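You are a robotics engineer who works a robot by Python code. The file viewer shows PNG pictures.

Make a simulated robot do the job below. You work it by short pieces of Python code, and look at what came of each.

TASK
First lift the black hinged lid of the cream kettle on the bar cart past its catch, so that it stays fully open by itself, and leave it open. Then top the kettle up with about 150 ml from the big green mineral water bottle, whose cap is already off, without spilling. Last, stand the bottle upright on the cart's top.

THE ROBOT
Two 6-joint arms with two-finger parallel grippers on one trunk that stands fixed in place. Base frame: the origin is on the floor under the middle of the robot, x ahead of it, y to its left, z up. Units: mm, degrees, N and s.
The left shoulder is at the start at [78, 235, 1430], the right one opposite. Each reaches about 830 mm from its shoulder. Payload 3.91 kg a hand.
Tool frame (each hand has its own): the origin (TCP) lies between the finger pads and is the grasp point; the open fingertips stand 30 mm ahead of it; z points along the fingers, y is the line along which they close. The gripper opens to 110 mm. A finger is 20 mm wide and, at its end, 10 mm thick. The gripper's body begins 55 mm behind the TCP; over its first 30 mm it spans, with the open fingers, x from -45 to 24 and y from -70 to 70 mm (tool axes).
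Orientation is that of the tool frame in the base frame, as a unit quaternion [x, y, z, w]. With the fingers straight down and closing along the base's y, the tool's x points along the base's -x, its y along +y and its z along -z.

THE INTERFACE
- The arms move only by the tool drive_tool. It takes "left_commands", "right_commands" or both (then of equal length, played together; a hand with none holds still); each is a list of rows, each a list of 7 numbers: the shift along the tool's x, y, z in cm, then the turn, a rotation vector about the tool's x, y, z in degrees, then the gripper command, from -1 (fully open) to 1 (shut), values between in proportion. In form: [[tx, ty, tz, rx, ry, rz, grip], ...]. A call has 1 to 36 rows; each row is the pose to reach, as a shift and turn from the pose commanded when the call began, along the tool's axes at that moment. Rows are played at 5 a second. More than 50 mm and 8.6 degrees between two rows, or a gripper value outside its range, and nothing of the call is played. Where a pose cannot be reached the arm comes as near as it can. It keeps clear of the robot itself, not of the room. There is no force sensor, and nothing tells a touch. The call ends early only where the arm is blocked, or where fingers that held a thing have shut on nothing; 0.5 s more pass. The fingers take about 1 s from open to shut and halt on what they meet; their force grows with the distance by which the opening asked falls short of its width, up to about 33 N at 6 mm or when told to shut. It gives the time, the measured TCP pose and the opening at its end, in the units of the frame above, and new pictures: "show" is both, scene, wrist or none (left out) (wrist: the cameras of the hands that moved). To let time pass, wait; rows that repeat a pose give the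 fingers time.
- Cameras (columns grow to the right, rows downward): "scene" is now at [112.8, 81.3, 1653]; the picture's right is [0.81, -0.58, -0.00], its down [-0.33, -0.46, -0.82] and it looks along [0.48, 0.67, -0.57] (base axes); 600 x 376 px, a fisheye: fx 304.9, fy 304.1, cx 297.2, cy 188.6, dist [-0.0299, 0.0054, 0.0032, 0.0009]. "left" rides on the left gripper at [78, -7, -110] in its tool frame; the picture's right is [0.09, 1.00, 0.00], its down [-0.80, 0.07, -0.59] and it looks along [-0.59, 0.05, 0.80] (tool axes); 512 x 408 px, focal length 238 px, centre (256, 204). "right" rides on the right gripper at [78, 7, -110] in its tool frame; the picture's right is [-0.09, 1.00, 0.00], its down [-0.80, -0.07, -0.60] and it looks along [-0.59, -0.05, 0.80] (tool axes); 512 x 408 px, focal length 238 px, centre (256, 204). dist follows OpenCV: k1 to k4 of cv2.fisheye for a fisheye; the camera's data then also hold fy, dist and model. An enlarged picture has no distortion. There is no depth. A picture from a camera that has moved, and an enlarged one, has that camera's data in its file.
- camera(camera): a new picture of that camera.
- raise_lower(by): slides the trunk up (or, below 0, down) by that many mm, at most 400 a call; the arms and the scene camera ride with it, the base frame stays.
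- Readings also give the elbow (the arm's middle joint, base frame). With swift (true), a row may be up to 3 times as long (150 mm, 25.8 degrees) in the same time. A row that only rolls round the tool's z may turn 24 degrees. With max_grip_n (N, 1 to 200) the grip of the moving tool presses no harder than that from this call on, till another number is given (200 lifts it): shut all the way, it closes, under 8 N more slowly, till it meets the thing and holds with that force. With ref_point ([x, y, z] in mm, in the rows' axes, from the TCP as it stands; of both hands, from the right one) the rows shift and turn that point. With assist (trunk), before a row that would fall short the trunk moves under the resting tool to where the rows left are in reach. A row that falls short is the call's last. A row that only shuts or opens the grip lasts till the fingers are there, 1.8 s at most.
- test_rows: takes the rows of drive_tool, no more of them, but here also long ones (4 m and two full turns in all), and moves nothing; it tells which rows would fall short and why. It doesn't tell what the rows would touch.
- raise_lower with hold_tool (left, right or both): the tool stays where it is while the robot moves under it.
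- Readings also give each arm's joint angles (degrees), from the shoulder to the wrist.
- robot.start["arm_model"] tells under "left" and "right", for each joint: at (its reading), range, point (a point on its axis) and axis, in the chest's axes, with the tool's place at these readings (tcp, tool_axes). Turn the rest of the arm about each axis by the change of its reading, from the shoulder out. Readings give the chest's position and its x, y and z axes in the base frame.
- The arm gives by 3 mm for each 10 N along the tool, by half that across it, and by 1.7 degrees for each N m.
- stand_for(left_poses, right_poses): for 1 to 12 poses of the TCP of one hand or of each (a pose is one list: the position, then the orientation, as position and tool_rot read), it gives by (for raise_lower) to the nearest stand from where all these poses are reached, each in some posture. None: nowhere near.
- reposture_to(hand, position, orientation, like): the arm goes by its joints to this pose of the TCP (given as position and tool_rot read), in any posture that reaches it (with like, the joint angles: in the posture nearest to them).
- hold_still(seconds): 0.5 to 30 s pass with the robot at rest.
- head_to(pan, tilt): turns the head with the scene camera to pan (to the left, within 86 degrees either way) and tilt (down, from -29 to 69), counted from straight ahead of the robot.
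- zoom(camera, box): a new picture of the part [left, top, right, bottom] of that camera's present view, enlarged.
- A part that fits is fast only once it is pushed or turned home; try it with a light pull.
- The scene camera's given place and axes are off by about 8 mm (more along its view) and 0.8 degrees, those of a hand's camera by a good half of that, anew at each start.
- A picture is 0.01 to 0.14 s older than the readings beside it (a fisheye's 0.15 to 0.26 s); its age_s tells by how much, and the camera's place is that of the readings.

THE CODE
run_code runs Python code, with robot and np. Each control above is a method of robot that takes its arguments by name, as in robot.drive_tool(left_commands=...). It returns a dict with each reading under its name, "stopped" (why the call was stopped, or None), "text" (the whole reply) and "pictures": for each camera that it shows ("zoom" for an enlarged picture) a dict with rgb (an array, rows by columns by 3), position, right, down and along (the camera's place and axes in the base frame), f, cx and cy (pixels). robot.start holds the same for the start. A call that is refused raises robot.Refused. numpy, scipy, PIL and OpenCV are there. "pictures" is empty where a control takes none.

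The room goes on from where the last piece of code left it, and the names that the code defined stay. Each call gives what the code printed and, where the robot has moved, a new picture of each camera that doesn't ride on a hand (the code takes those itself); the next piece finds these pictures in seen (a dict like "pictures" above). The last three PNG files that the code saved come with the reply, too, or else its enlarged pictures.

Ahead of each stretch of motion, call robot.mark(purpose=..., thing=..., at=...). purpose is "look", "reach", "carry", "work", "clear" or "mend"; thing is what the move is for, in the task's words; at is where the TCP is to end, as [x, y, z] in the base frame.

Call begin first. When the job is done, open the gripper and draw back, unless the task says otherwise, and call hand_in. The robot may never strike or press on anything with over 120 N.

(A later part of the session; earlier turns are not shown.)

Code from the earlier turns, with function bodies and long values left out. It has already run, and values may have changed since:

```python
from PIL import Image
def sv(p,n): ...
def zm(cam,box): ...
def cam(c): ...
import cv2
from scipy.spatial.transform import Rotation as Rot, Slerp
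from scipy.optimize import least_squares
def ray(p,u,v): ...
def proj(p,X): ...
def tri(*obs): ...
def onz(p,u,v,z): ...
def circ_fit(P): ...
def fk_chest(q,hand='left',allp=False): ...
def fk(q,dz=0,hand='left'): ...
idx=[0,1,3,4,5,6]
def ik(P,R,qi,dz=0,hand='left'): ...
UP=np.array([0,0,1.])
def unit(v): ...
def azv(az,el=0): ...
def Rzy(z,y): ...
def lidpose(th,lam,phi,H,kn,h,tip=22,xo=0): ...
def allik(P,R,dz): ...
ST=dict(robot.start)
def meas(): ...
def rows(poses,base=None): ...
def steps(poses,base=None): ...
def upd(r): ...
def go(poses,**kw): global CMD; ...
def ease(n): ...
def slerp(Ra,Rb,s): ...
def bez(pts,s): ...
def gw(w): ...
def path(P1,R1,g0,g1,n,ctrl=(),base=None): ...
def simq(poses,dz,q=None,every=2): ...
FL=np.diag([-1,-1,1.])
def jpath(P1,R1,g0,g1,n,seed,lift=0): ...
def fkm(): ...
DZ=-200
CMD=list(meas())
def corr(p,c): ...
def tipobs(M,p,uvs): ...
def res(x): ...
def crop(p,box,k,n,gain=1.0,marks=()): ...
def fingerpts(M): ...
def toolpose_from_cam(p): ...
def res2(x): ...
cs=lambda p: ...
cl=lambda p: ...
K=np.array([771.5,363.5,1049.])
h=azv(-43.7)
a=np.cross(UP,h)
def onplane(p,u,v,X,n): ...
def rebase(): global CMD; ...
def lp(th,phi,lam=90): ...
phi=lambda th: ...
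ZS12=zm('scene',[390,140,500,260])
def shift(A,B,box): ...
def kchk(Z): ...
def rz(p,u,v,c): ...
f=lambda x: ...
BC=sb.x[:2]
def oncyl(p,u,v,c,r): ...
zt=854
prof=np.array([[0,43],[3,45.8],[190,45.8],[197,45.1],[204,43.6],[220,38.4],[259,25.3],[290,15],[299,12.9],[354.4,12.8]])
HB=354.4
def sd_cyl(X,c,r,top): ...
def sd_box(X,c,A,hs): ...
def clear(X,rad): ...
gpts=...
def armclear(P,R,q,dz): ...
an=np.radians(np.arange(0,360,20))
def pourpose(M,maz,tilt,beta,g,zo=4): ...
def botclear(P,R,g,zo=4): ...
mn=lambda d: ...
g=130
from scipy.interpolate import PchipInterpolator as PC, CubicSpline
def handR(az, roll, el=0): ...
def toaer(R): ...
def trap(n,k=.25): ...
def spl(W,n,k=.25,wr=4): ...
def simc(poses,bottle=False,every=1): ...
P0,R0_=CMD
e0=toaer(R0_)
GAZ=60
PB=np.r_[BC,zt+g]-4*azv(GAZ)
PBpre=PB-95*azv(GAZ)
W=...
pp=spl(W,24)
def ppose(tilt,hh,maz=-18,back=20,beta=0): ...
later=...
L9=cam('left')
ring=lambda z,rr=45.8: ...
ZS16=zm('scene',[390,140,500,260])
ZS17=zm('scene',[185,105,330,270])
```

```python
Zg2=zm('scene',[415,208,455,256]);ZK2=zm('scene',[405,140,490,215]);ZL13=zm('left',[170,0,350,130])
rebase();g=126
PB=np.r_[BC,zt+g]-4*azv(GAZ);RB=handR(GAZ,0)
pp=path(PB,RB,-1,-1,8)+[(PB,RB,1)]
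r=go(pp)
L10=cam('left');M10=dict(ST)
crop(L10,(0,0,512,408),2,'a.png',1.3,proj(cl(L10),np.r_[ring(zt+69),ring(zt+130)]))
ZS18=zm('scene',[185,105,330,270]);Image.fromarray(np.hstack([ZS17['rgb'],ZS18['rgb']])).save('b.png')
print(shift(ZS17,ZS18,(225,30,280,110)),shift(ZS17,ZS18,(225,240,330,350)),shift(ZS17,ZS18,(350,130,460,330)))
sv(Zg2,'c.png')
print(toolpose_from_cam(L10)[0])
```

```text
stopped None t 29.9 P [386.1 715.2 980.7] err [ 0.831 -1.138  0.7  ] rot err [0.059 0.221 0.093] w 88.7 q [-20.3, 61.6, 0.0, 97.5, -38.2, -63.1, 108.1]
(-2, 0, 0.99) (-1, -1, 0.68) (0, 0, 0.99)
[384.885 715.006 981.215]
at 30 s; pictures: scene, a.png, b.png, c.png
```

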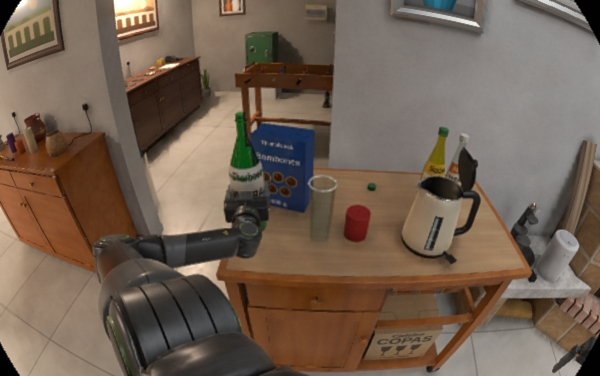

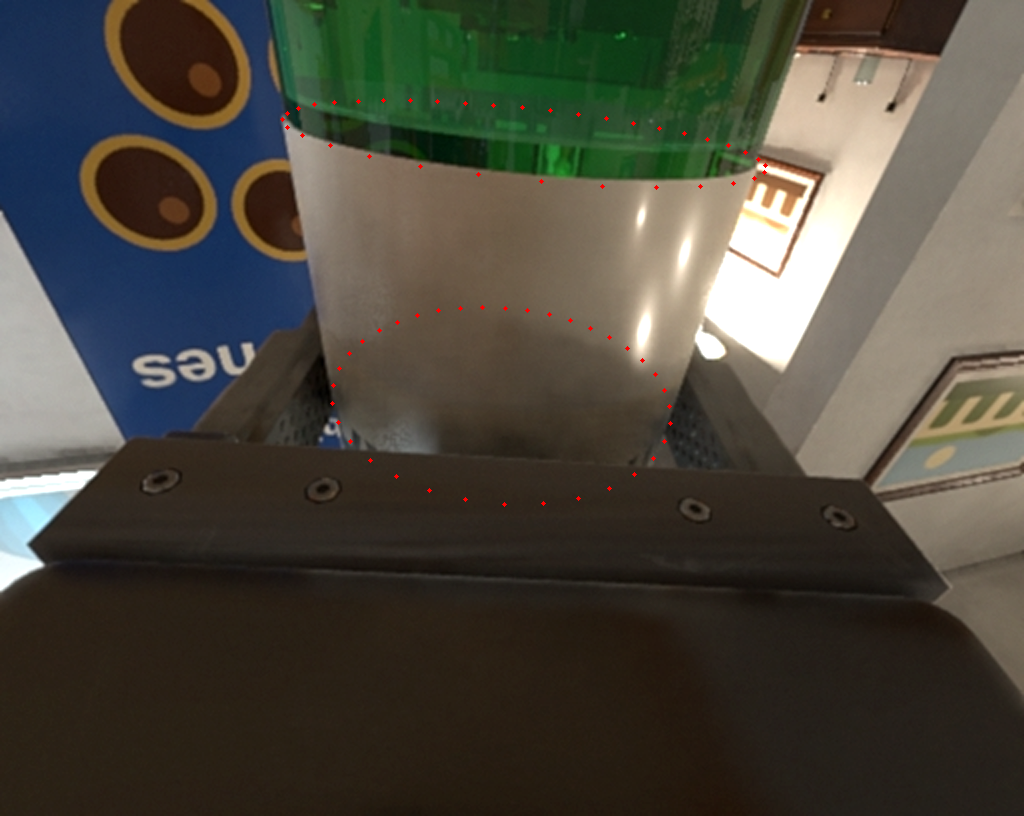

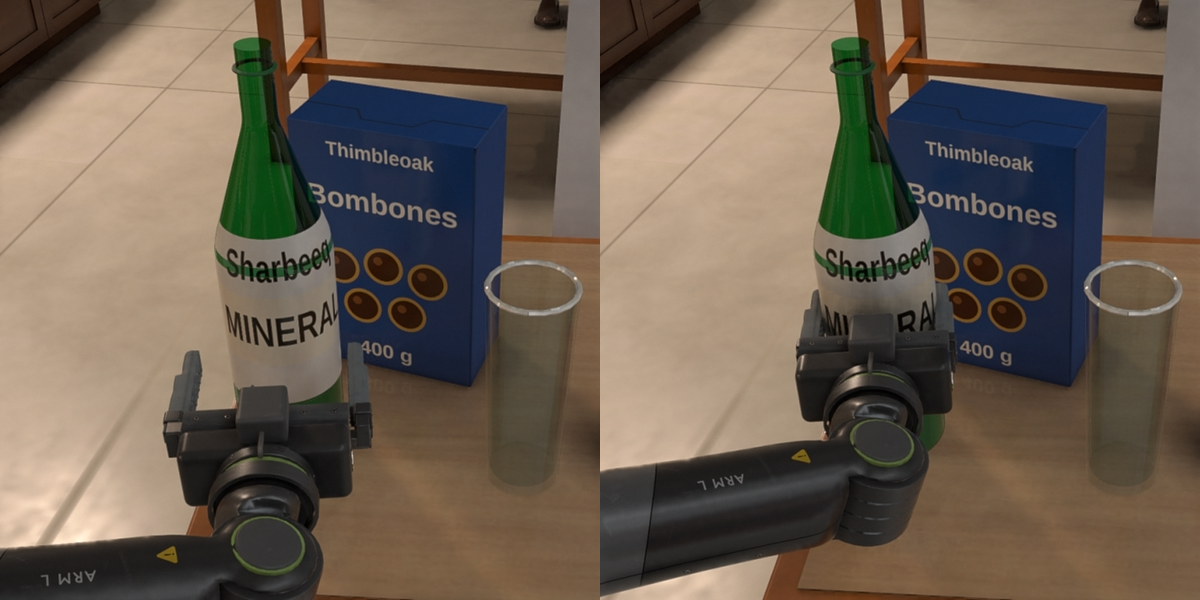

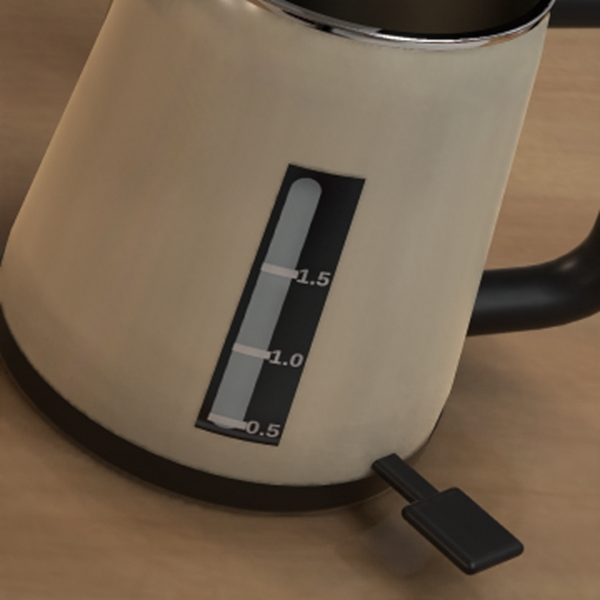

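```python
zz=np.arange(1.25,HB,.5)
def vol(tilt,lev,wall=.8):
    # lev: height of the surface above the centre of the bottle's base
    t=np.radians(tilt);rr=np.interp(zz,*prof.T)-wall
    d=np.clip((lev-zz*np.cos(t))/max(np.sin(t),1e-6),-rr,rr)
    A=rr**2*np.arccos(-d/rr)+d*np.sqrt(rr**2-d**2);return A.sum()*.5/1000
def liplev(tilt,wall=.8): t=np.radians(tilt);return HB*np.cos(t)-(12.8-wall)*np.sin(t)
print([(t,round(vol(t,liplev(t)))) for t in (50,60,65,70,74,76,78,80,82,83,84,85,86,87,88,90,92,94)])
print([(l,round(vol(0,l))) for l in (69,100,131,160,222)])
rim=[(150,212),(185,192),(235,191),(285,203),(325,226),(352,256),(345,282),(300,295),(250,290),(210,277)]
print('rim now',circ_fit([onz(cs(ZS16),u,v,1046) for u,v in rim[1:]]))
print('rim before',circ_fit([onz(cs(ZS12),u-8,v-3,1046) for u,v in rim[1:]])[:2])
MAZ=-17
def ppose(tilt,hh,maz=MAZ,back=20,beta=0):
    P,R=pourpose(K+[0,0,hh]-back*azv(maz),maz,tilt,beta,g);return P,R@FL
P65,R65=ppose(66,85,back=35)
W=[[*PB,GAZ,0,0,1],[*(PB+[-3,-6,35]),GAZ,0,0,1],[362,620,1045,56,0,0,1],[400,490,1045,56,10,0,1],[470,440,1045,64,36,0,1],[*P65,90+MAZ,66,0,1]]
pp=spl(W,28);print(steps(pp));simc(pp,True,2)
print(robot.test_rows(left_commands=rows(pp+[(*ppose(t,hh),1) for t,hh in ((78,45),(92,35))]))['text'])
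```

```text
[(50, 1550), (60, 1547), (65, 1544), (70, 1539), (74, 1501), (76, 1462), (78, 1405), (80, 1318), (82, 1186), (83, 1107), (84, 1023), (85, 936), (86, 847), (87, 757), (88, 667), (90, 490), (92, 324), (94, 178)]
[(69, 432), (100, 629), (131, 827), (160, 1011), (222, 1377)]
rim now (array([769.302, 357.879]), np.float64(57.36906945188136), array([-0.   ,  0.292,  0.79 , -1.551, -0.025,  0.65 ,  0.355, -0.045, -0.501]))
rim before (array([768.891, 360.206]), np.float64(57.55663447636322))
(np.float64(28.027534146334467), np.float64(5.516723062997686))
0 [385. 716. 983.] [60.  0.  0.] [-20.  61.  97. -38. -62. 108.] 0 ('cart', 29) ('cart', 3)
2 [ 384.  714. 1006.] [60.  0.  0.] [-21.  66. 100. -34. -66. 108.] 0 ('cart', 52) ('cart', 26)
4 [ 377.  695. 1027.] [59.  0.  0.] [-25.  71. 107. -31. -71. 109.] 0 ('cart', 73) ('cart', 47)
6 [ 366.  649. 1042.] [57.  0.  0.] [-29.  73. 117. -31. -77. 109.] 0 ('glass', 77) ('cart', 62)
8 [ 362.  595. 1045.] [56.  0.  0.] [-26.  64. 126. -35. -82.  97.] 0 ('glass', 56) ('cart', 65)
10 [ 372.  546. 1045.] [56.  3.  0.] [-19.  50. 131. -41. -82.  78.] 0 ('glass', 50) ('cart', 63)
12 [ 390.  505. 1045.] [56.  8.  0.] [-13.  36. 132. -47. -79.  60.] 0 ('glass', 57) ('glass', 58)
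14 [ 413.  474. 1045.] [57. 14.  0.] [ -7.  25. 131. -52. -76.  45.] 0 ('glass', 69) ('glass', 55)
16 [ 438.  455. 1045.] [59. 23.  0.] [ -1.  17. 127. -59. -75.  31.] 0 ('glass', 76) ('glass', 52)
18 [ 463.  442. 1045.] [63. 33.  0.] [  5.  12. 122. -64. -76.  20.] 0 ('glass', 79) ('glass', 49)
20 [ 487.  436. 1045.] [66. 43.  0.] [ 10.  10. 116. -69. -77.  11.] 0 ('glass', 80) ('glass', 45)
22 [ 509.  433. 1043.] [69. 53.  0.] [ 14.   9. 110. -72. -79.   3.] 0 ('candle', 76) ('glass', 41)
24 [ 526.  431. 1042.] [71. 61.  0.] [ 18.   8. 105. -74. -80.  -3.] 0 ('candle', 66) ('glass', 38)
26 [ 536.  431. 1041.] [73. 65.  0.] [ 20.   8. 102. -75. -81.  -6.] 0 ('candle', 61) ('glass', 37)
27 [ 537.  431. 1041.] [73. 66.  0.] [ 20.   8. 101. -75. -82.  -7.] 0 ('candle', 61) ('glass', 37)
every row is in reach
at 30 s; pictures: scene
```

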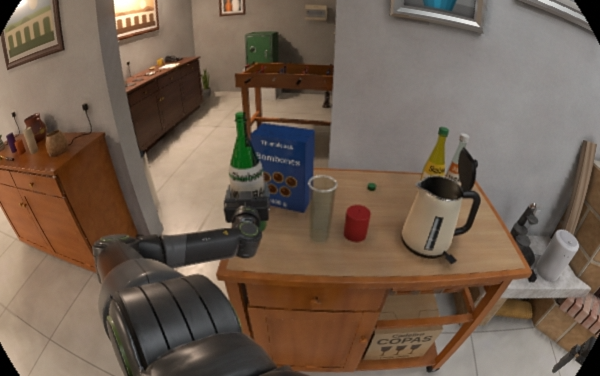

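```python
robot.mark(purpose='carry',thing='big green mineral water bottle',at=[float(x) for x in P65])
r=go(pp)
```

```text
stopped None t 35.9 P [ 538.2  433.  1042.4] err [0.877 2.088 1.299] rot err [-0.216 -0.146 -0.08 ] w 88.7 q [19.5, 8.5, 0.0, 102.9, -74.5, -81.8, -7.4]
at 36 s; pictures: scene
```

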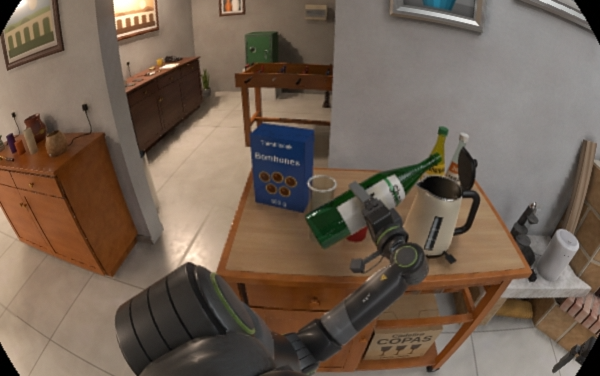

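```python
L11=cam('left');M11=dict(ST)
crop(L11,(0,0,512,408),2,'a.png',1.3)
ZS19=zm('scene',[310,125,490,290]);crop(ZS19,(0,0,600,600),1.6,'b.png',1.4)
ZL14=zm('left',[125,0,415,110]);crop(ZL14,(0,0,512,408),2,'c.png',1.6)
print(toolpose_from_cam(L11)[0],toaer(toolpose_from_cam(L11)[1]),toaer(meas()[1]))
```

```text
[ 538.62   432.172 1043.356] (np.float64(72.75790035043397), np.float64(65.60103644496805), np.float64(-0.17699408944975012)) (np.float64(72.91970772304182), np.float64(65.79731148705567), np.float64(-0.16392214756858547))
at 36 s; pictures: a.png, b.png, c.png
```

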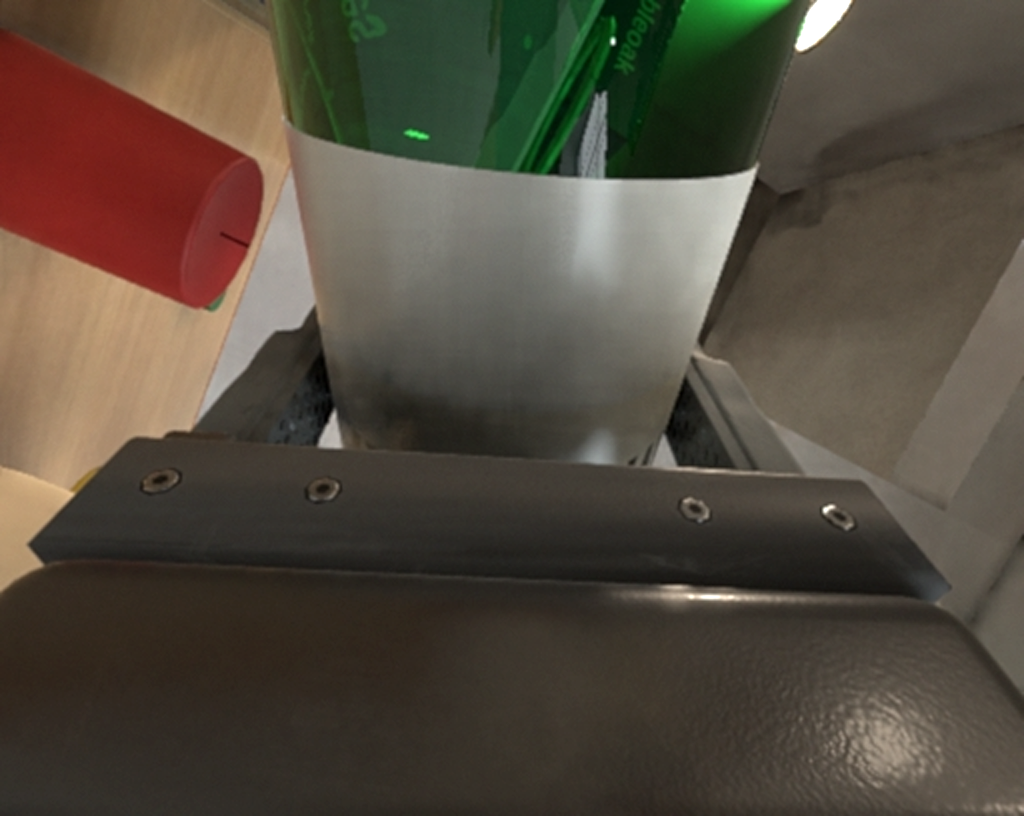

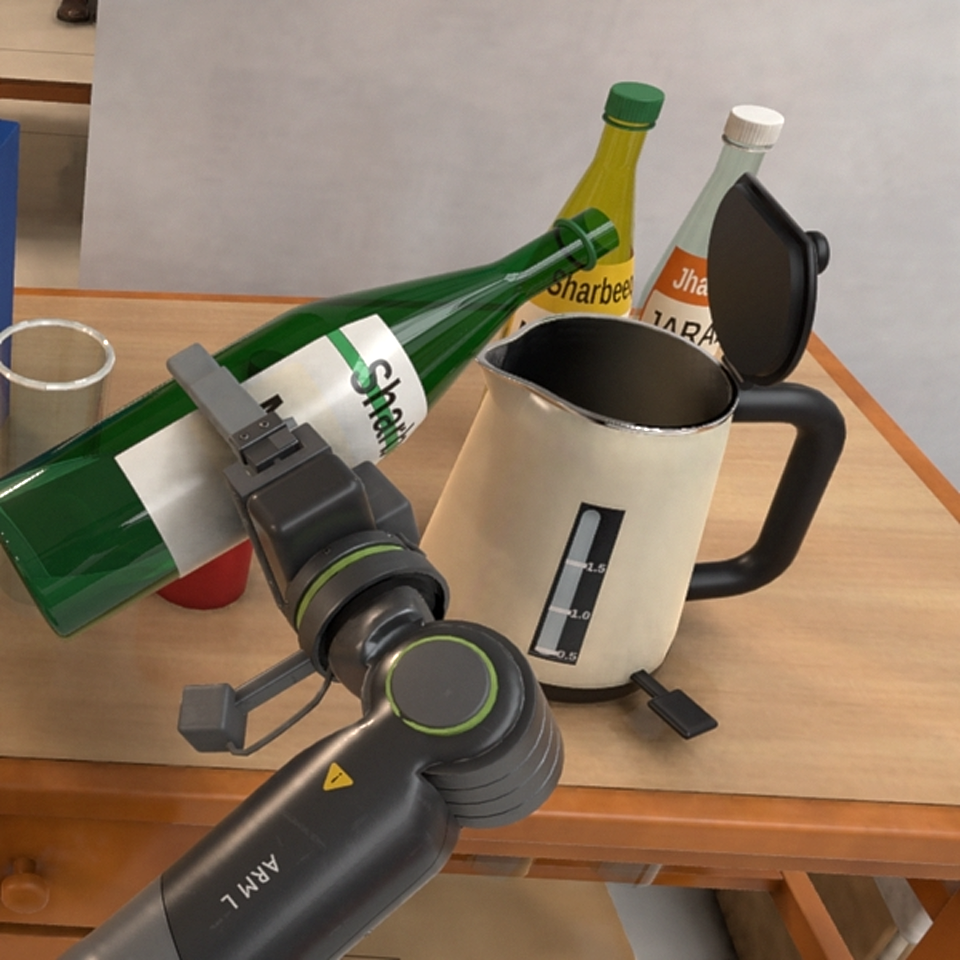

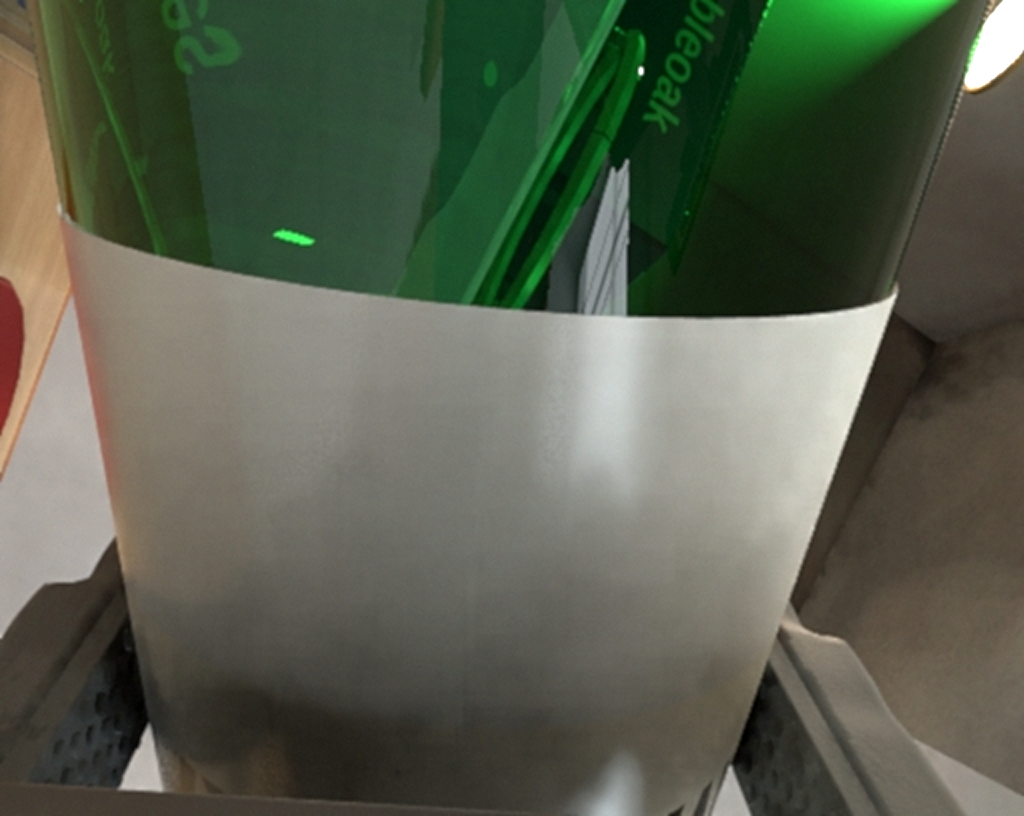

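```python
def intool(p):
    P,R=toolpose_from_cam(p);q=cl(p);o=dict(q)
    o.update(position=R.T@(q['position']-P),right=R.T@q['right'],down=R.T@q['down'],along=R.T@q['along']);return o
T14=intool(ZL14);print(T14['position'])
silh=[(30,10),(45,120),(62,220),(90,390),(120,560),(985,5),(940,150),(897,292),(850,420),(800,560)]
def f(x):
    out=[]
    ax=unit([1,x[2],0])
    for u,v in silh:
        o,d=ray(T14,u/2,v/2);n=unit(np.cross(d,ax));out.append(abs((np.array([0,x[0],x[1]])-o)@n)-45.8)
    return out
sx=least_squares(f,[0,4,0]);print(sx.x,sx.fun)
YO,ZO=sx.x[0]+60*sx.x[2],sx.x[1]
def cylT(T,u,v,r=45.0,far=False):
    o,d=ray(T,u,v);c=np.array([YO,ZO]);A=d[1:]@d[1:];B=(o[1:]-c)@d[1:];C=(o[1:]-c)@(o[1:]-c)-r*r
    return o+d*(-B+(1 if far else -1)*np.sqrt(B*B-A*C))/A
print('label x',[cylT(T14,u/2,v/2,45.8)[0] for u,v in [(200,264),(400,297),(600,315),(800,313)]])
GG=127.
def volpt(X,up):
    base=np.array([GG,YO,ZO]);tilt=np.degrees(np.arccos(-up[0]));return vol(tilt,(X-base)@up)
upT=slerp(meas()[1],toolpose_from_cam(L11)[1],.5).T@UP
for u,v in [(463,303),(545,145),(620,0),(476,303),(556,145),(630,0)]:
    print((u,v),[round(volpt(cylT(T14,u/2,v/2,far=fr),upT)) for fr in (False,True)],cylT(T14,u/2,v/2))
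ZS20=zm('scene',[298,190,362,254]);crop(ZS20,(0,0,600,600),1.6,'a.png',2.2)
ZL15=zm('left',[225,0,335,95]);crop(ZL15,(0,0,512,408),2,'b.png',2.5)
P,R=meas();mouth=P+R@np.array([GG-HB,YO,ZO]);print(mouth,proj(cs(ZS19),mouth)*1.6)
```

```text
[  71.584   -4.993 -106.004]
[-0.132  8.024 -0.007] [-0.491 -0.104 -0.018  0.248  0.351 -0.665 -0.212  0.408  0.253  0.204]
label x [np.float64(58.40857598925672), np.float64(58.50326520597481), np.float64(58.54630508256025), np.float64(58.77721991995408)]
(463, 303) [405, 529] [ 58.444  -3.306 -36.89 ]
(545, 145) [406, 530] [ 68.672   1.394 -36.935]
(620, 0) [407, 528] [ 76.525   5.025 -36.632]
(476, 303) [417, 559] [ 58.536  -2.337 -36.94 ]
(556, 145) [415, 552] [ 68.735   2.143 -36.897]
(630, 0) [415, 546] [ 76.585   5.665 -36.548]
[ 739.105  379.941 1135.123] [[599.904 228.641]]
at 36 s; pictures: a.png, b.png
```

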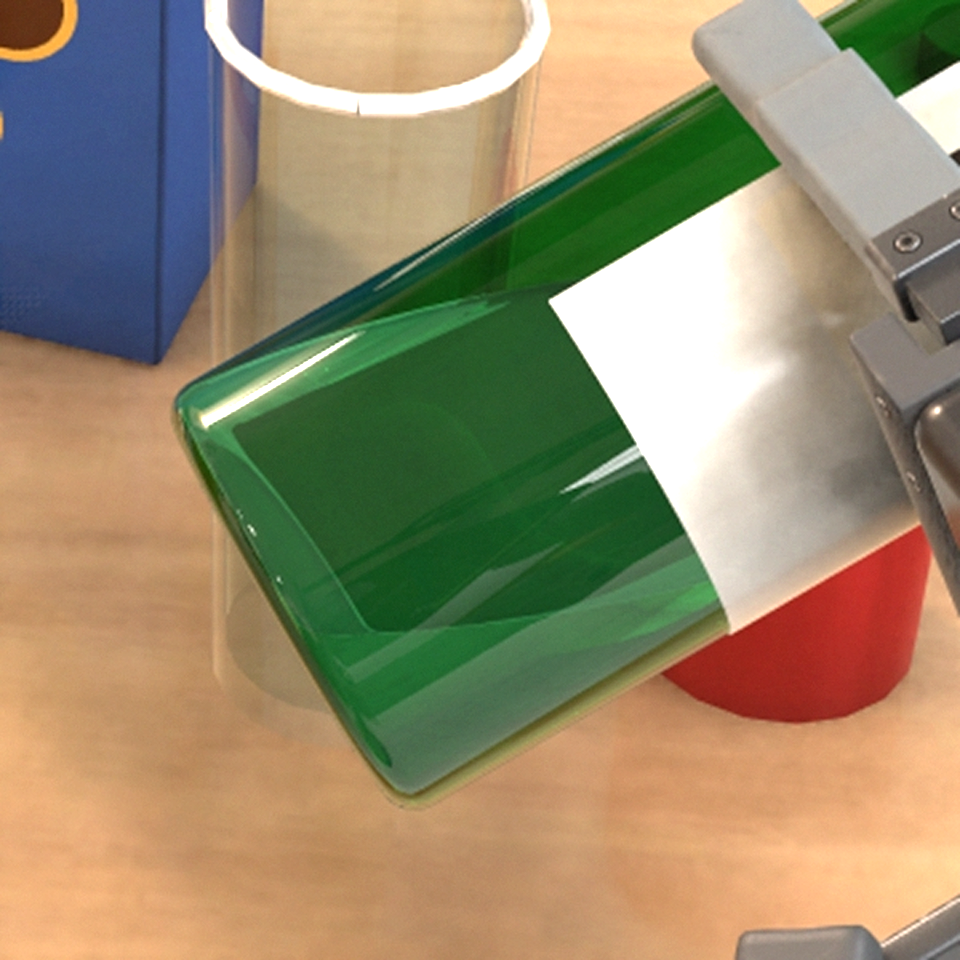

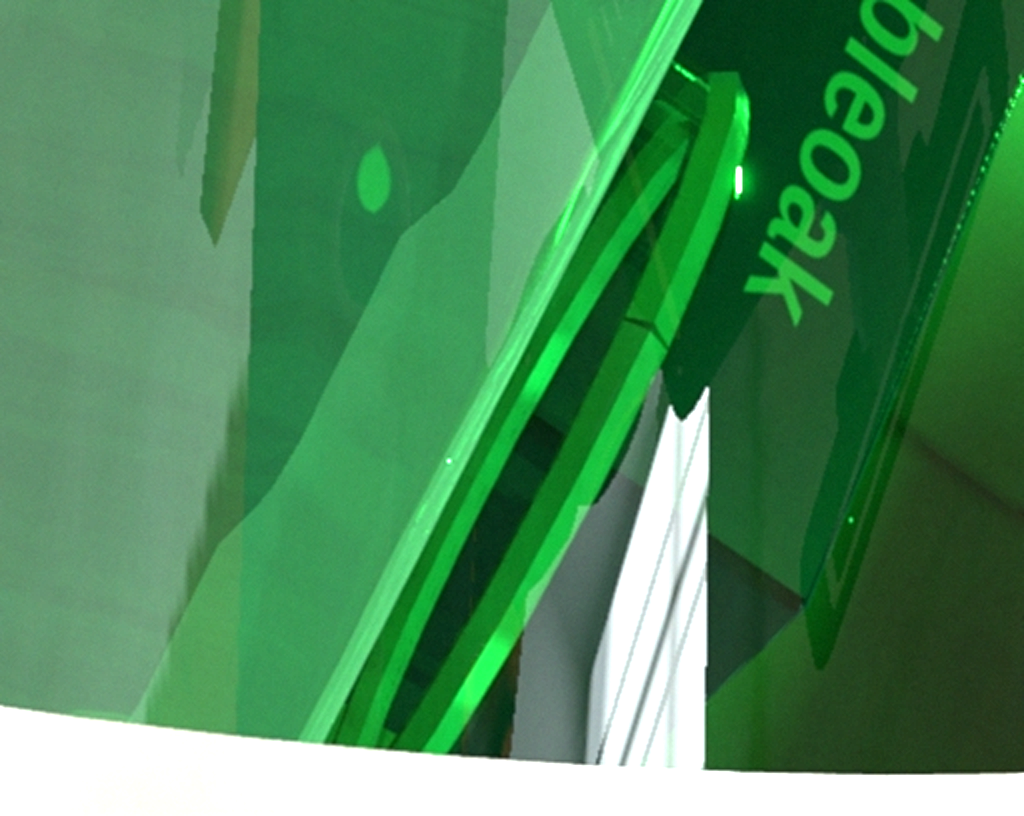

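```python
T10=intool(L10);up10=toolpose_from_cam(L10)[1].T@UP
crop(L10,(130,0,410,110),4,'a.png',2.0)
for u,v in [(360,117),(460,134),(520,142),(620,150),(700,151)]:
    X=cylT(T10,u/2,v/2);print('upright',GG-X[0],round(volpt(X,up10)))
def sc_intool(p,P,R):
    q=cs(p);o=dict(q);o.update(position=R.T@(q['position']-P),right=R.T@q['right'],down=R.T@q['down'],along=R.T@q['along']);return o
TS=sc_intool(ZS20,*meas())
for u,v in [(375,633),(470,620),(560,604),(690,570)]:
    X=cylT(TS,u/1.6,v/1.6);print('scene',X,round(volpt(X,upT)))
from scipy.optimize import brentq
def waterline(V,up,wall=.8):
    tilt=np.degrees(np.arccos(-up[0]));lev=brentq(lambda l:vol(tilt,l,wall)-V,-60,400);pts=[]
    e1=unit([0,up[1],up[2]]);e2=np.cross([1,0,0],e1)
    for z in np.arange(2,HB,3.):
        rr=np.interp(z,*prof.T)-wall;d=(lev+z*up[0])/np.hypot(up[1],up[2])
        if abs(d)<rr:
            for sg in(-1,1): pts.append(np.array([GG-z,YO,ZO])+d*e1+sg*np.sqrt(rr*rr-d*d)*e2)
    return np.array(pts)
basering=np.array([[GG,YO+44*np.cos(t),ZO+44*np.sin(t)] for t in an])
crop(ZS20,(0,0,600,600),1.6,'b.png',2.2,proj(TS,np.r_[waterline(410,upT),basering]))
print([(t,round(vol(t,liplev(t)))) for t in np.arange(89,96,.5)])
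```

```text
upright 64.83796628972998 407
upright 64.92258070435733 407
upright 65.02393630032137 407
upright 65.016202635593 407
upright 64.90291687059553 407
scene [115.238  21.05  -31.466] 390
scene [ 99.353  14.702 -34.321] 400
scene [ 83.856   8.403 -36.081] 408
scene [ 60.196  -0.178 -36.975] 434
[(np.float64(89.0), 578), (np.float64(89.5), 533), (np.float64(90.0), 490), (np.float64(90.5), 447), (np.float64(91.0), 405), (np.float64(91.5), 364), (np.float64(92.0), 324), (np.float64(92.5), 285), (np.float64(93.0), 248), (np.float64(93.5), 212), (np.float64(94.0), 178), (np.float64(94.5), 147), (np.float64(95.0), 118), (np.float64(95.5), 93)]
at 36 s; pictures: a.png, b.png
```

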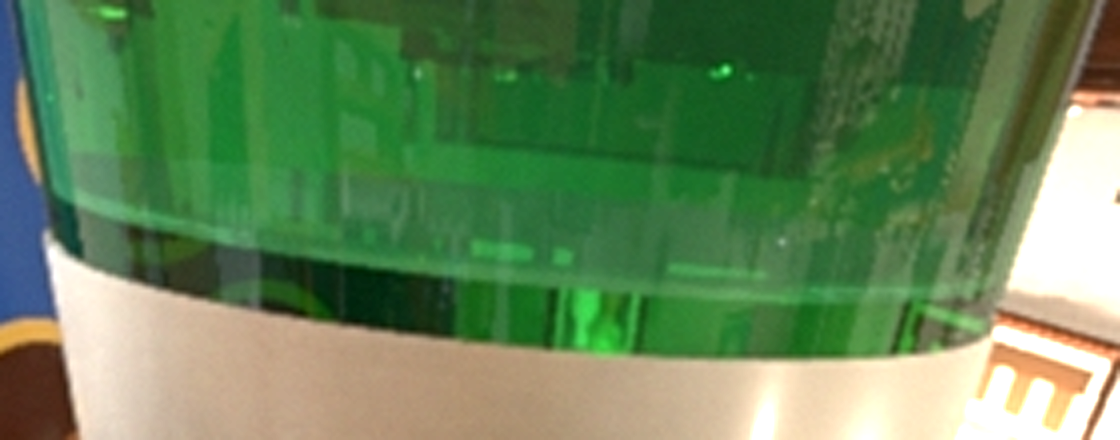

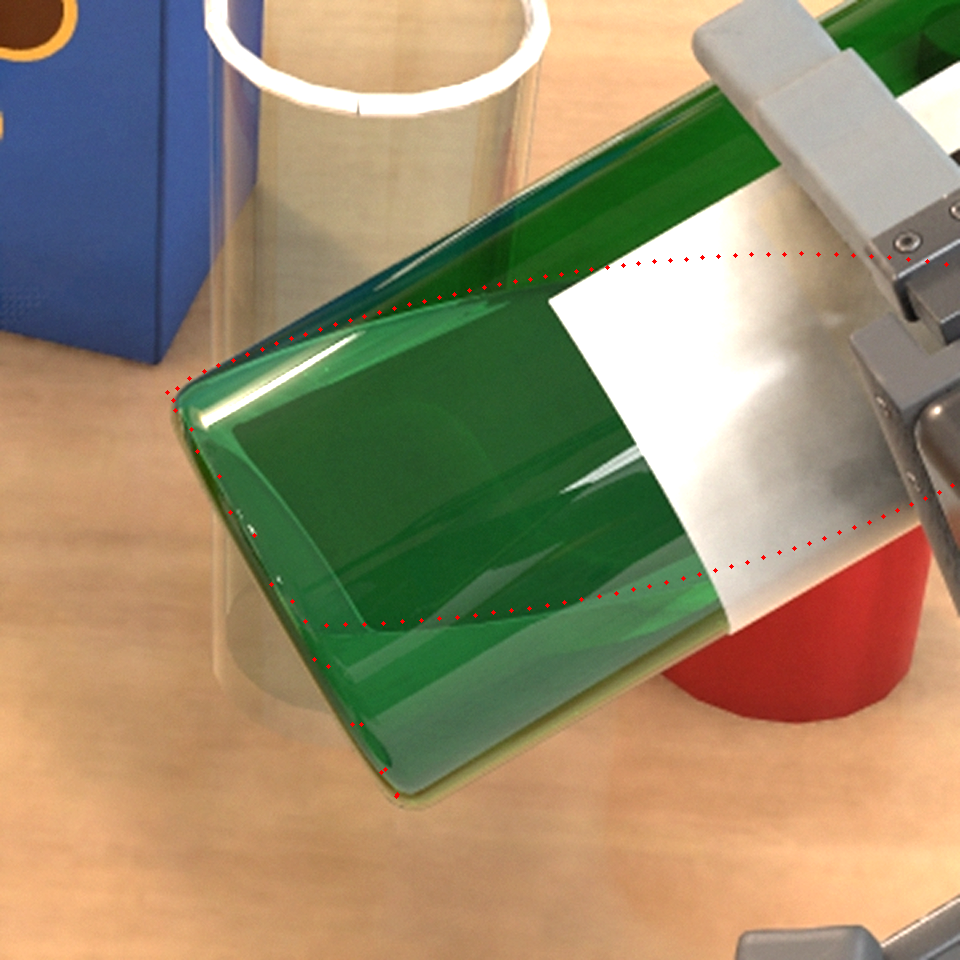

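```python
K=np.array([772,361.5,1049.]);g=GG
def ppose(tilt,hh,back=10,maz=MAZ):
    P,R=pourpose(K+[0,0,hh]-back*azv(maz),maz,tilt,0,GG,ZO);return P,R@FL
rebase();P0,R0_=CMD
m0=P0+R0_@np.array([GG-HB,0,ZO]);P1,R1=ppose(89.3,34);m1=P1+R1@np.array([GG-HB,0,ZO])
pp=[]
for s_ in ease(18):
    R=slerp(R0_,R1,1-(1-s_)**1.3);m=m0+(m1-m0)*np.array([1-(1-s_)**2]*2+[s_]);pp.append((m-R@np.array([GG-HB,0,ZO]),R,1))
simc(pp,True,3)
robot.mark(purpose='work',thing='big green mineral water bottle',at=[float(x) for x in P1])
r=go(pp)
```

```text
0 [ 538.  432. 1043.] [73. 66. -0.] [ 20.   9. 101. -74. -82.  -7.] 0 ('candle', 61) ('glass', 35)
3 [ 538.  431. 1050.] [73. 69. -0.] [ 21.   9. 102. -74. -82. -12.] 0 ('candle', 67) ('glass', 36)
6 [ 539.  428. 1061.] [73. 75. -0.] [ 22.   9. 103. -74. -83. -20.] 0 ('candle', 76) ('kettle', 37)
9 [ 541.  425. 1073.] [73. 82. -0.] [ 23.   9. 104. -74. -83. -28.] 0 ('glass', 75) ('kettle', 33)
12 [ 542.  424. 1080.] [73. 87. -0.] [ 24.   9. 104. -74. -84. -34.] 0 ('glass', 75) ('kettle', 29)
15 [ 543.  423. 1081.] [73. 89. -0.] [ 24.   8. 104. -74. -84. -36.] 0 ('glass', 74) ('kettle', 23)
17 [ 543.  423. 1080.] [73. 89.  0.] [ 24.   8. 104. -74. -84. -36.] 0 ('glass', 74) ('kettle', 21)
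stopped None t 39.8 P [ 541.7  422.2 1080.5] err [-0.944 -1.031  0.278] rot err [ 0.349 -0.007  0.089] w 88.7 q [23.2, 8.0, 0.0, 105.4, -74.9, -83.6, -36.9]
at 40 s; pictures: scene
```

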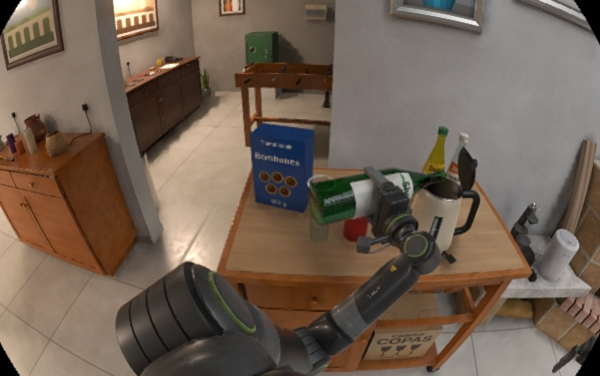

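```python
ZL16=zm('left',[125,0,245,96]);crop(ZL16,(0,0,512,408),2,'a.png',2.2);M12=dict(ST)
R12=slerp(meas()[1],toolpose_from_cam(ZL16)[1],.5);up12=R12.T@UP
print(toaer(toolpose_from_cam(ZL16)[1]),toaer(meas()[1]),toaer(fkm()[1]))
ZS21=zm('scene',[290,130,490,260]);TS=sc_intool(ZS21,meas()[0],R12);crop(ZS21,(0,100,600,500),2,'b.png',1.6,proj(TS,waterline(407,up12)))
ZS22=zm('scene',[390,150,470,215]);crop(ZS22,(0,0,600,600),1.6,'c.png',2)
```

```text
(np.float64(73.18386309210648), np.float64(89.25165425875643), np.float64(0.4372382306170681)) (np.float64(73.08846935141551), np.float64(89.39463938378695), np.float64(0.33572217604597876)) (np.float64(73.15680542709269), np.float64(89.16005847135129), np.float64(0.5111685248911648))
at 40 s; pictures: a.png, b.png, c.png
```

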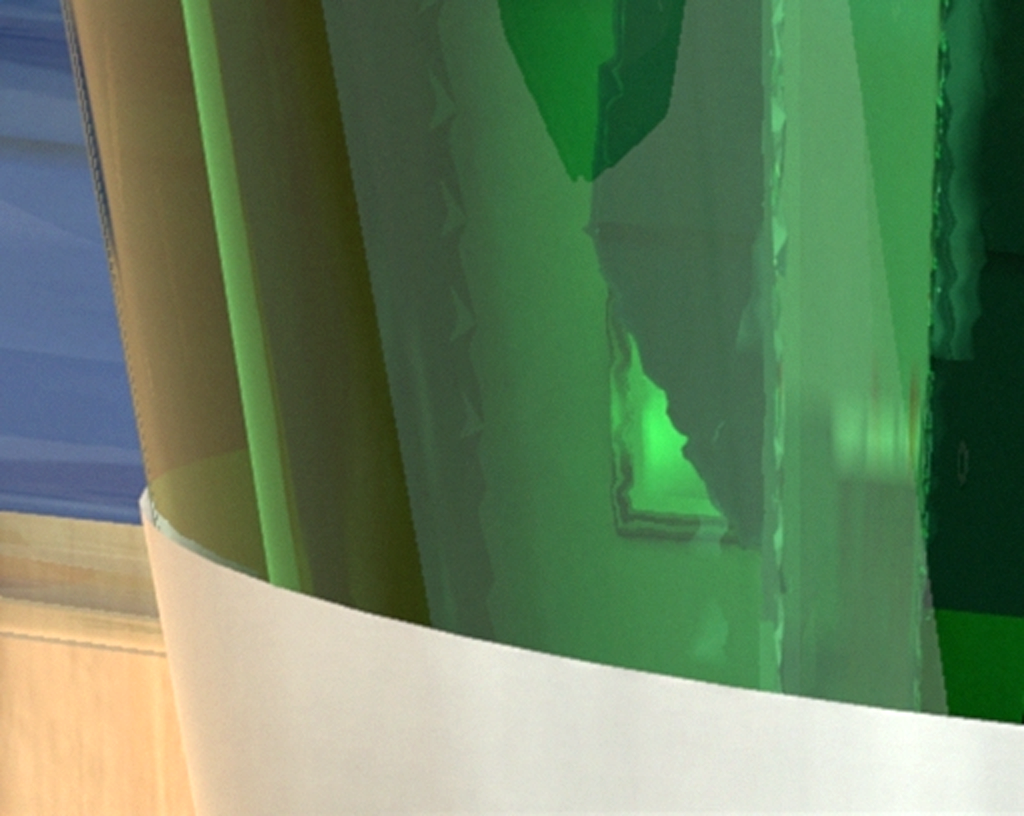

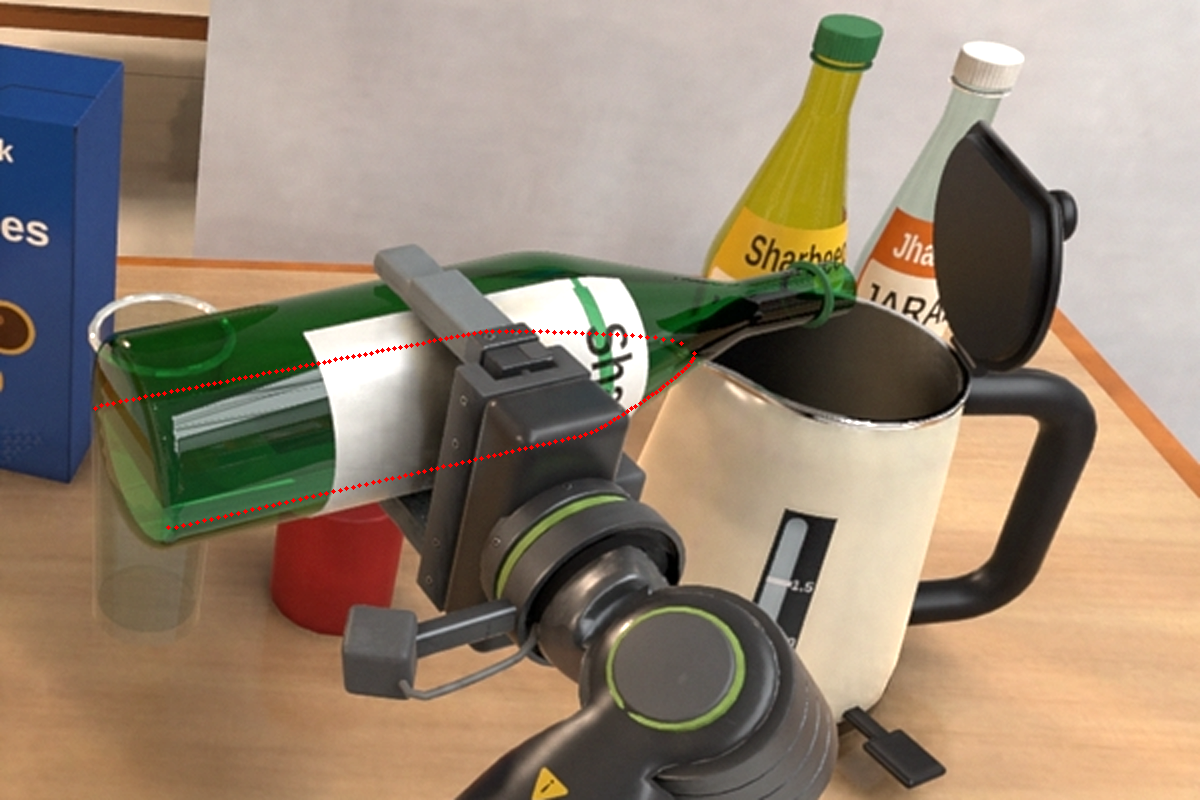

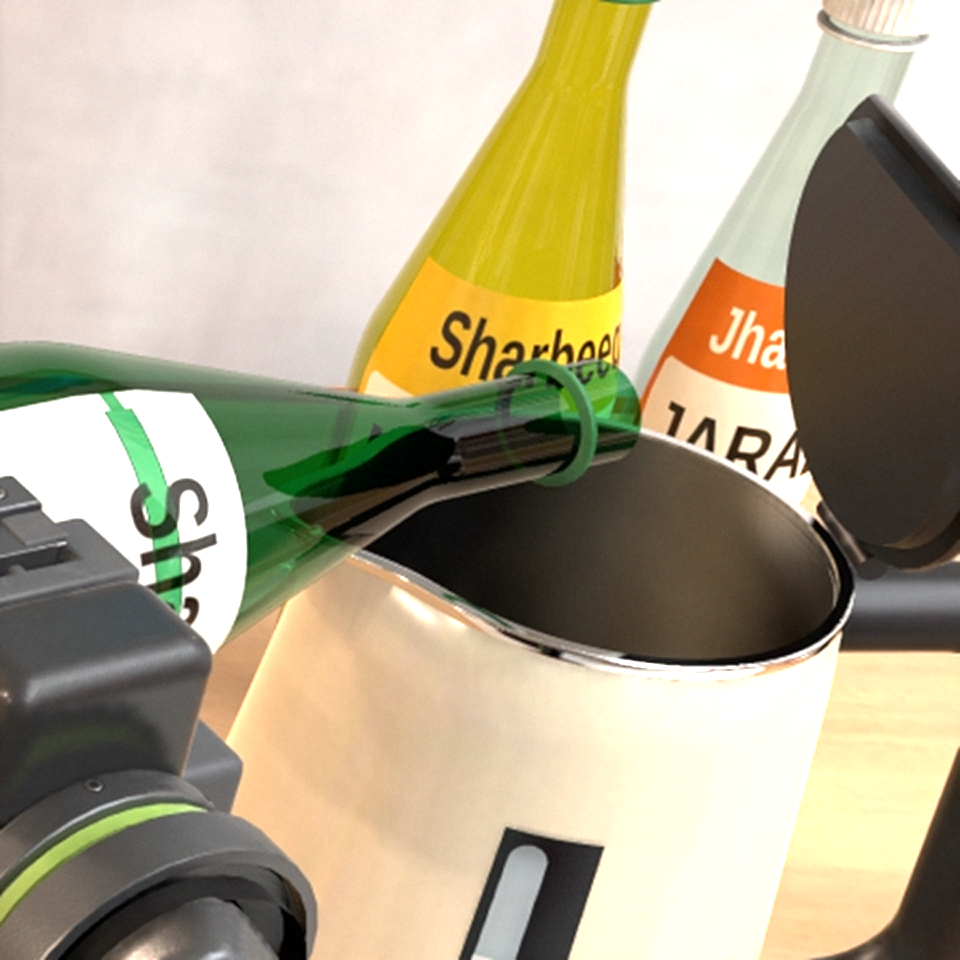

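```python
WALL=1.6
def volpt(X,up,wall=WALL):
    base=np.array([GG,YO,ZO]);tilt=np.degrees(np.arccos(-up[0]));return vol(tilt,(X-base)@up,wall)
RI=45.8-WALL
print('upright',volpt(cylT(T10,260,71,RI),up10),'66deg',[volpt(cylT(T14,u/2,v/2,RI),upT) for u,v in [(545,145),(556,145)]])
T16=intool(ZL16)
for nm,pts in {'a':[(762,100),(760,600)],'b':[(780,100),(778,600)],'c':[(940,100),(921,600)]}.items():
    for u,v in pts: print(nm,[round(volpt(cylT(T16,u/2,v/2,RI,fr),up12)) for fr in (False,True)],cylT(T16,u/2,v/2,RI))
print([(float(t),round(vol(t,liplev(t,WALL),WALL))) for t in np.arange(89,96,.5)])
ZL17=zm('left',[170,0,260,72]);crop(ZL17,(0,0,512,408),2,'a.png',2.2)
```

```text
upright 392.29140769204315 66deg [np.float64(391.95947233978075), np.float64(400.66274245075743)]
a [404, 220] [ 72.876 -14.386 -33.947]
a [400, 215] [ 60.598 -14.693 -33.844]
b [414, 236] [ 72.915 -13.87  -34.114]
b [412, 234] [ 60.676 -14.107 -34.038]
c [509, 408] [ 73.27   -9.398 -35.277]
c [508, 407] [ 61.232  -9.575 -35.24 ]
[(89.0, 570), (89.5, 527), (90.0, 484), (90.5, 442), (91.0, 400), (91.5, 360), (92.0, 320), (92.5, 282), (93.0, 245), (93.5, 210), (94.0, 176), (94.5, 145), (95.0, 117), (95.5, 92)]
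at 40 s; pictures: a.png
```

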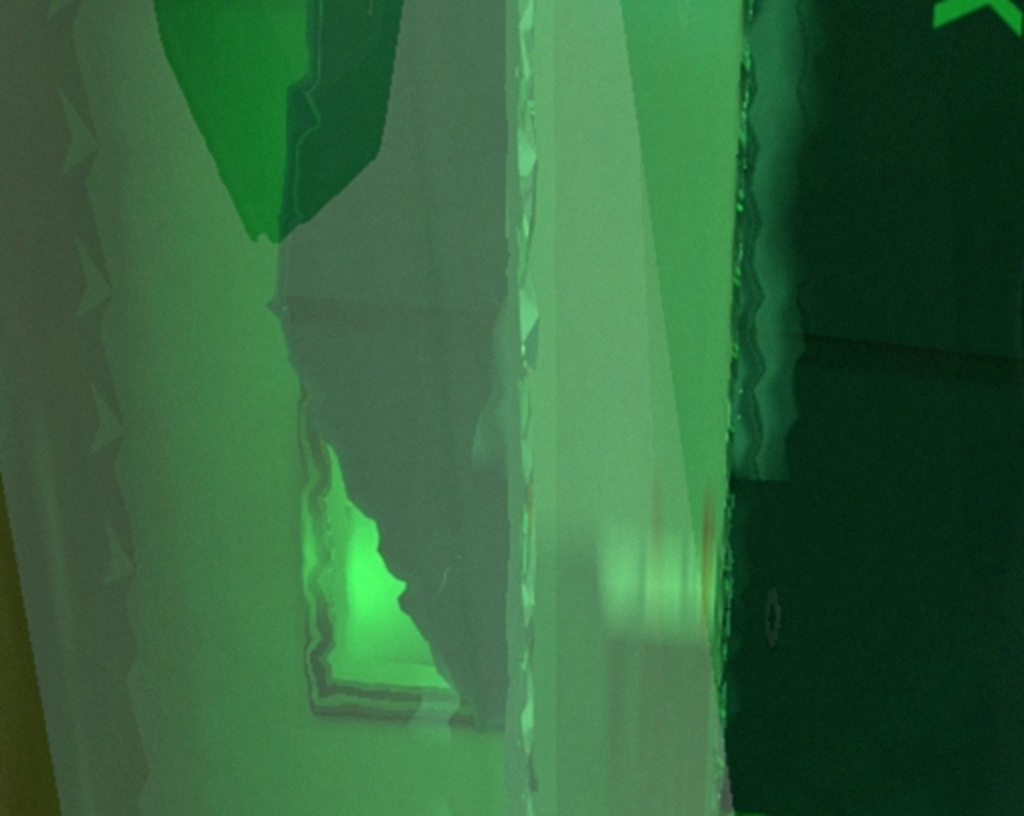

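```python
ML=np.array([GG-HB,0,ZO]);TILT=89.3
def tiltto(t,n,hold=0):
    global TILT
    P0,R0_=CMD;m=P0+R0_@ML;pp=[]
    for s_ in ease(n):
        R=R0_@Rot.from_rotvec([0,0,np.radians((t-TILT)*s_)]).as_matrix();pp.append((m-R@ML,R,1))
    TILT=t;return go(pp+[pp[-1]]*hold)
LOG=[]
def snap():
    Zl=zm('left',[135,0,255,96]);Zs=zm('scene',[400,155,465,210]);R=slerp(meas()[1],toolpose_from_cam(Zl)[1],.5)
    LOG.append((ST['clock'],Zl,Zs,R));print('tilt',toaer(meas()[1])[1],toaer(toolpose_from_cam(Zl)[1])[1])
def scale(e,k=2,Vs=range(200,425,25)):
    t,Zl,Zs,R=e;T=intool(Zl);up=R.T@UP
    im=np.clip(cv2.resize(Zl['rgb'],None,fx=k,fy=k,interpolation=cv2.INTER_CUBIC)*2.2,0,255).astype(np.uint8)
    for V in Vs:
        w=waterline(V,up,WALL)
        for far,xx,col in((False,68,(255,60,60)),(True,62,(255,255,0))):
            ww=w[(w[:,2]>ZO)==far];X=ww[np.argmin(abs(ww[:,0]-xx))];u,v=(proj(T,X)[0]*k).astype(int)
            if not far: v+=0
            cv2.line(im,(u,v-10),(u,v+10),col,1)
            if V%50==0: cv2.putText(im,str(V),(u-14,v-14 if far else v+26),0,.45,col,1)
    return im
r=tiltto(92.6,7);snap()
r=robot.hold_still(seconds=2);upd(r);snap();print(r['clock'])
Image.fromarray(np.vstack([scale(e)[:440] for e in LOG])).save('a.png')
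Image.fromarray(np.clip(np.hstack([e[2]['rgb'] for e in LOG])*1.8,0,255).astype(np.uint8)).save('b.png')
```

```text
stopped None t 42.1 P [ 542.6  420.9 1093. ] err [-0.251 -2.267 -0.316] rot err [0.029 0.016 0.246] w 88.7 q [24.5, 8.4, 0.0, 106.5, -74.1, -84.7, -42.5]
tilt 92.62404980996419 92.48609105219961
tilt 92.62353657857413 92.47513554358873
44.5
at 45 s; pictures: scene, a.png, b.png
```

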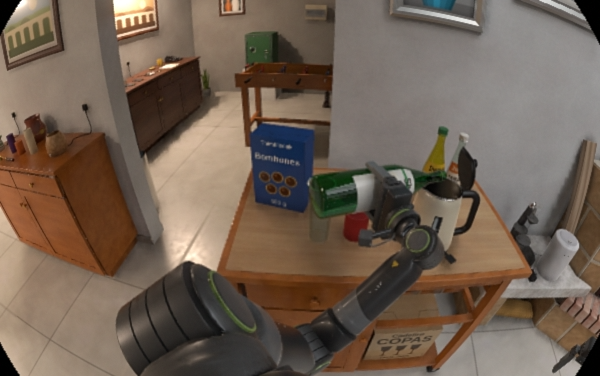

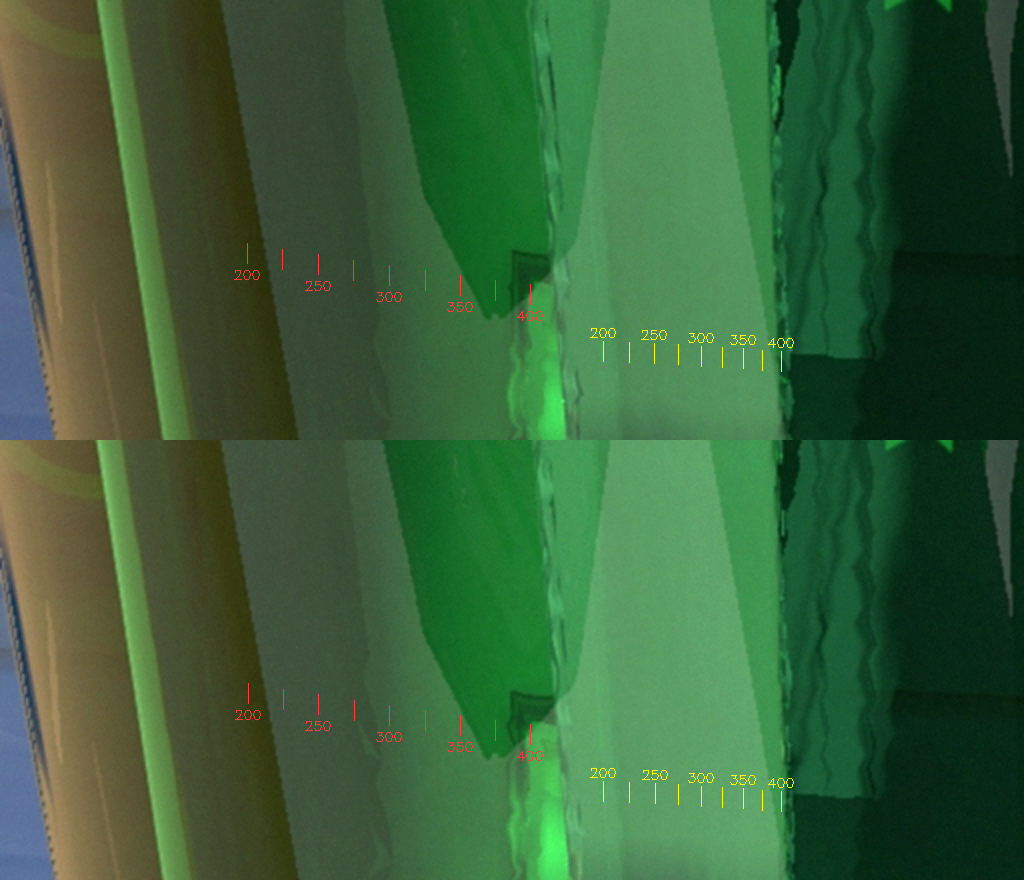

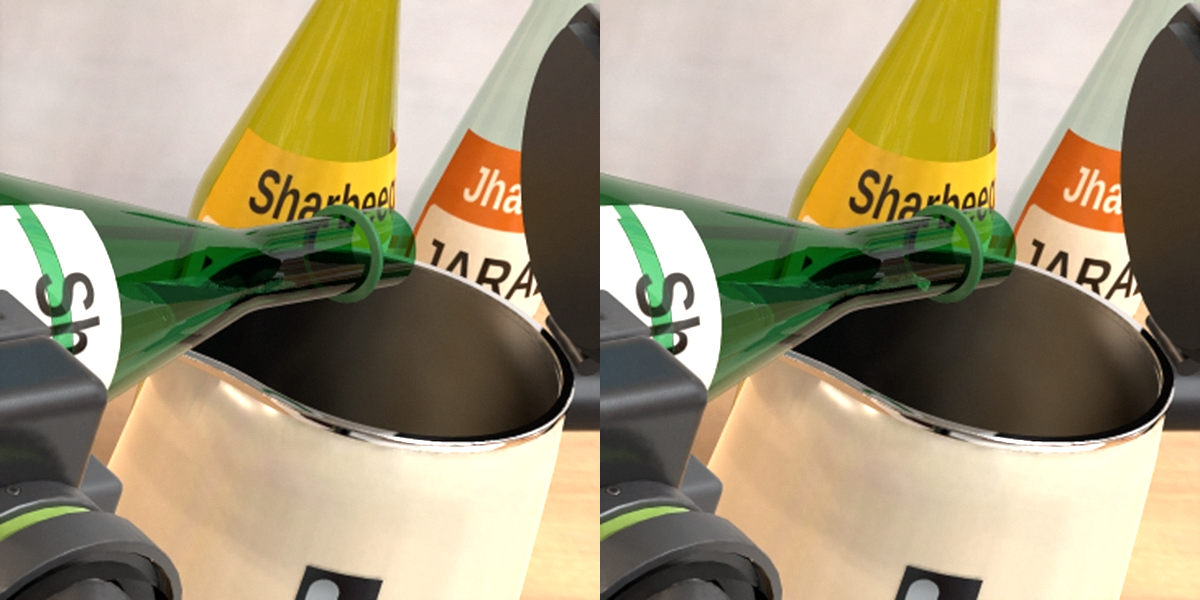

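```python
snap()
Z=zm('scene',[415,163,455,195]);crop(Z,(0,0,600,600),1.7,'b.png',2.6)
Image.fromarray(scale(LOG[-1])).save('a.png')
```

```text
tilt 92.62353657857413 92.47513554358873
at 45 s; pictures: b.png, a.png
```

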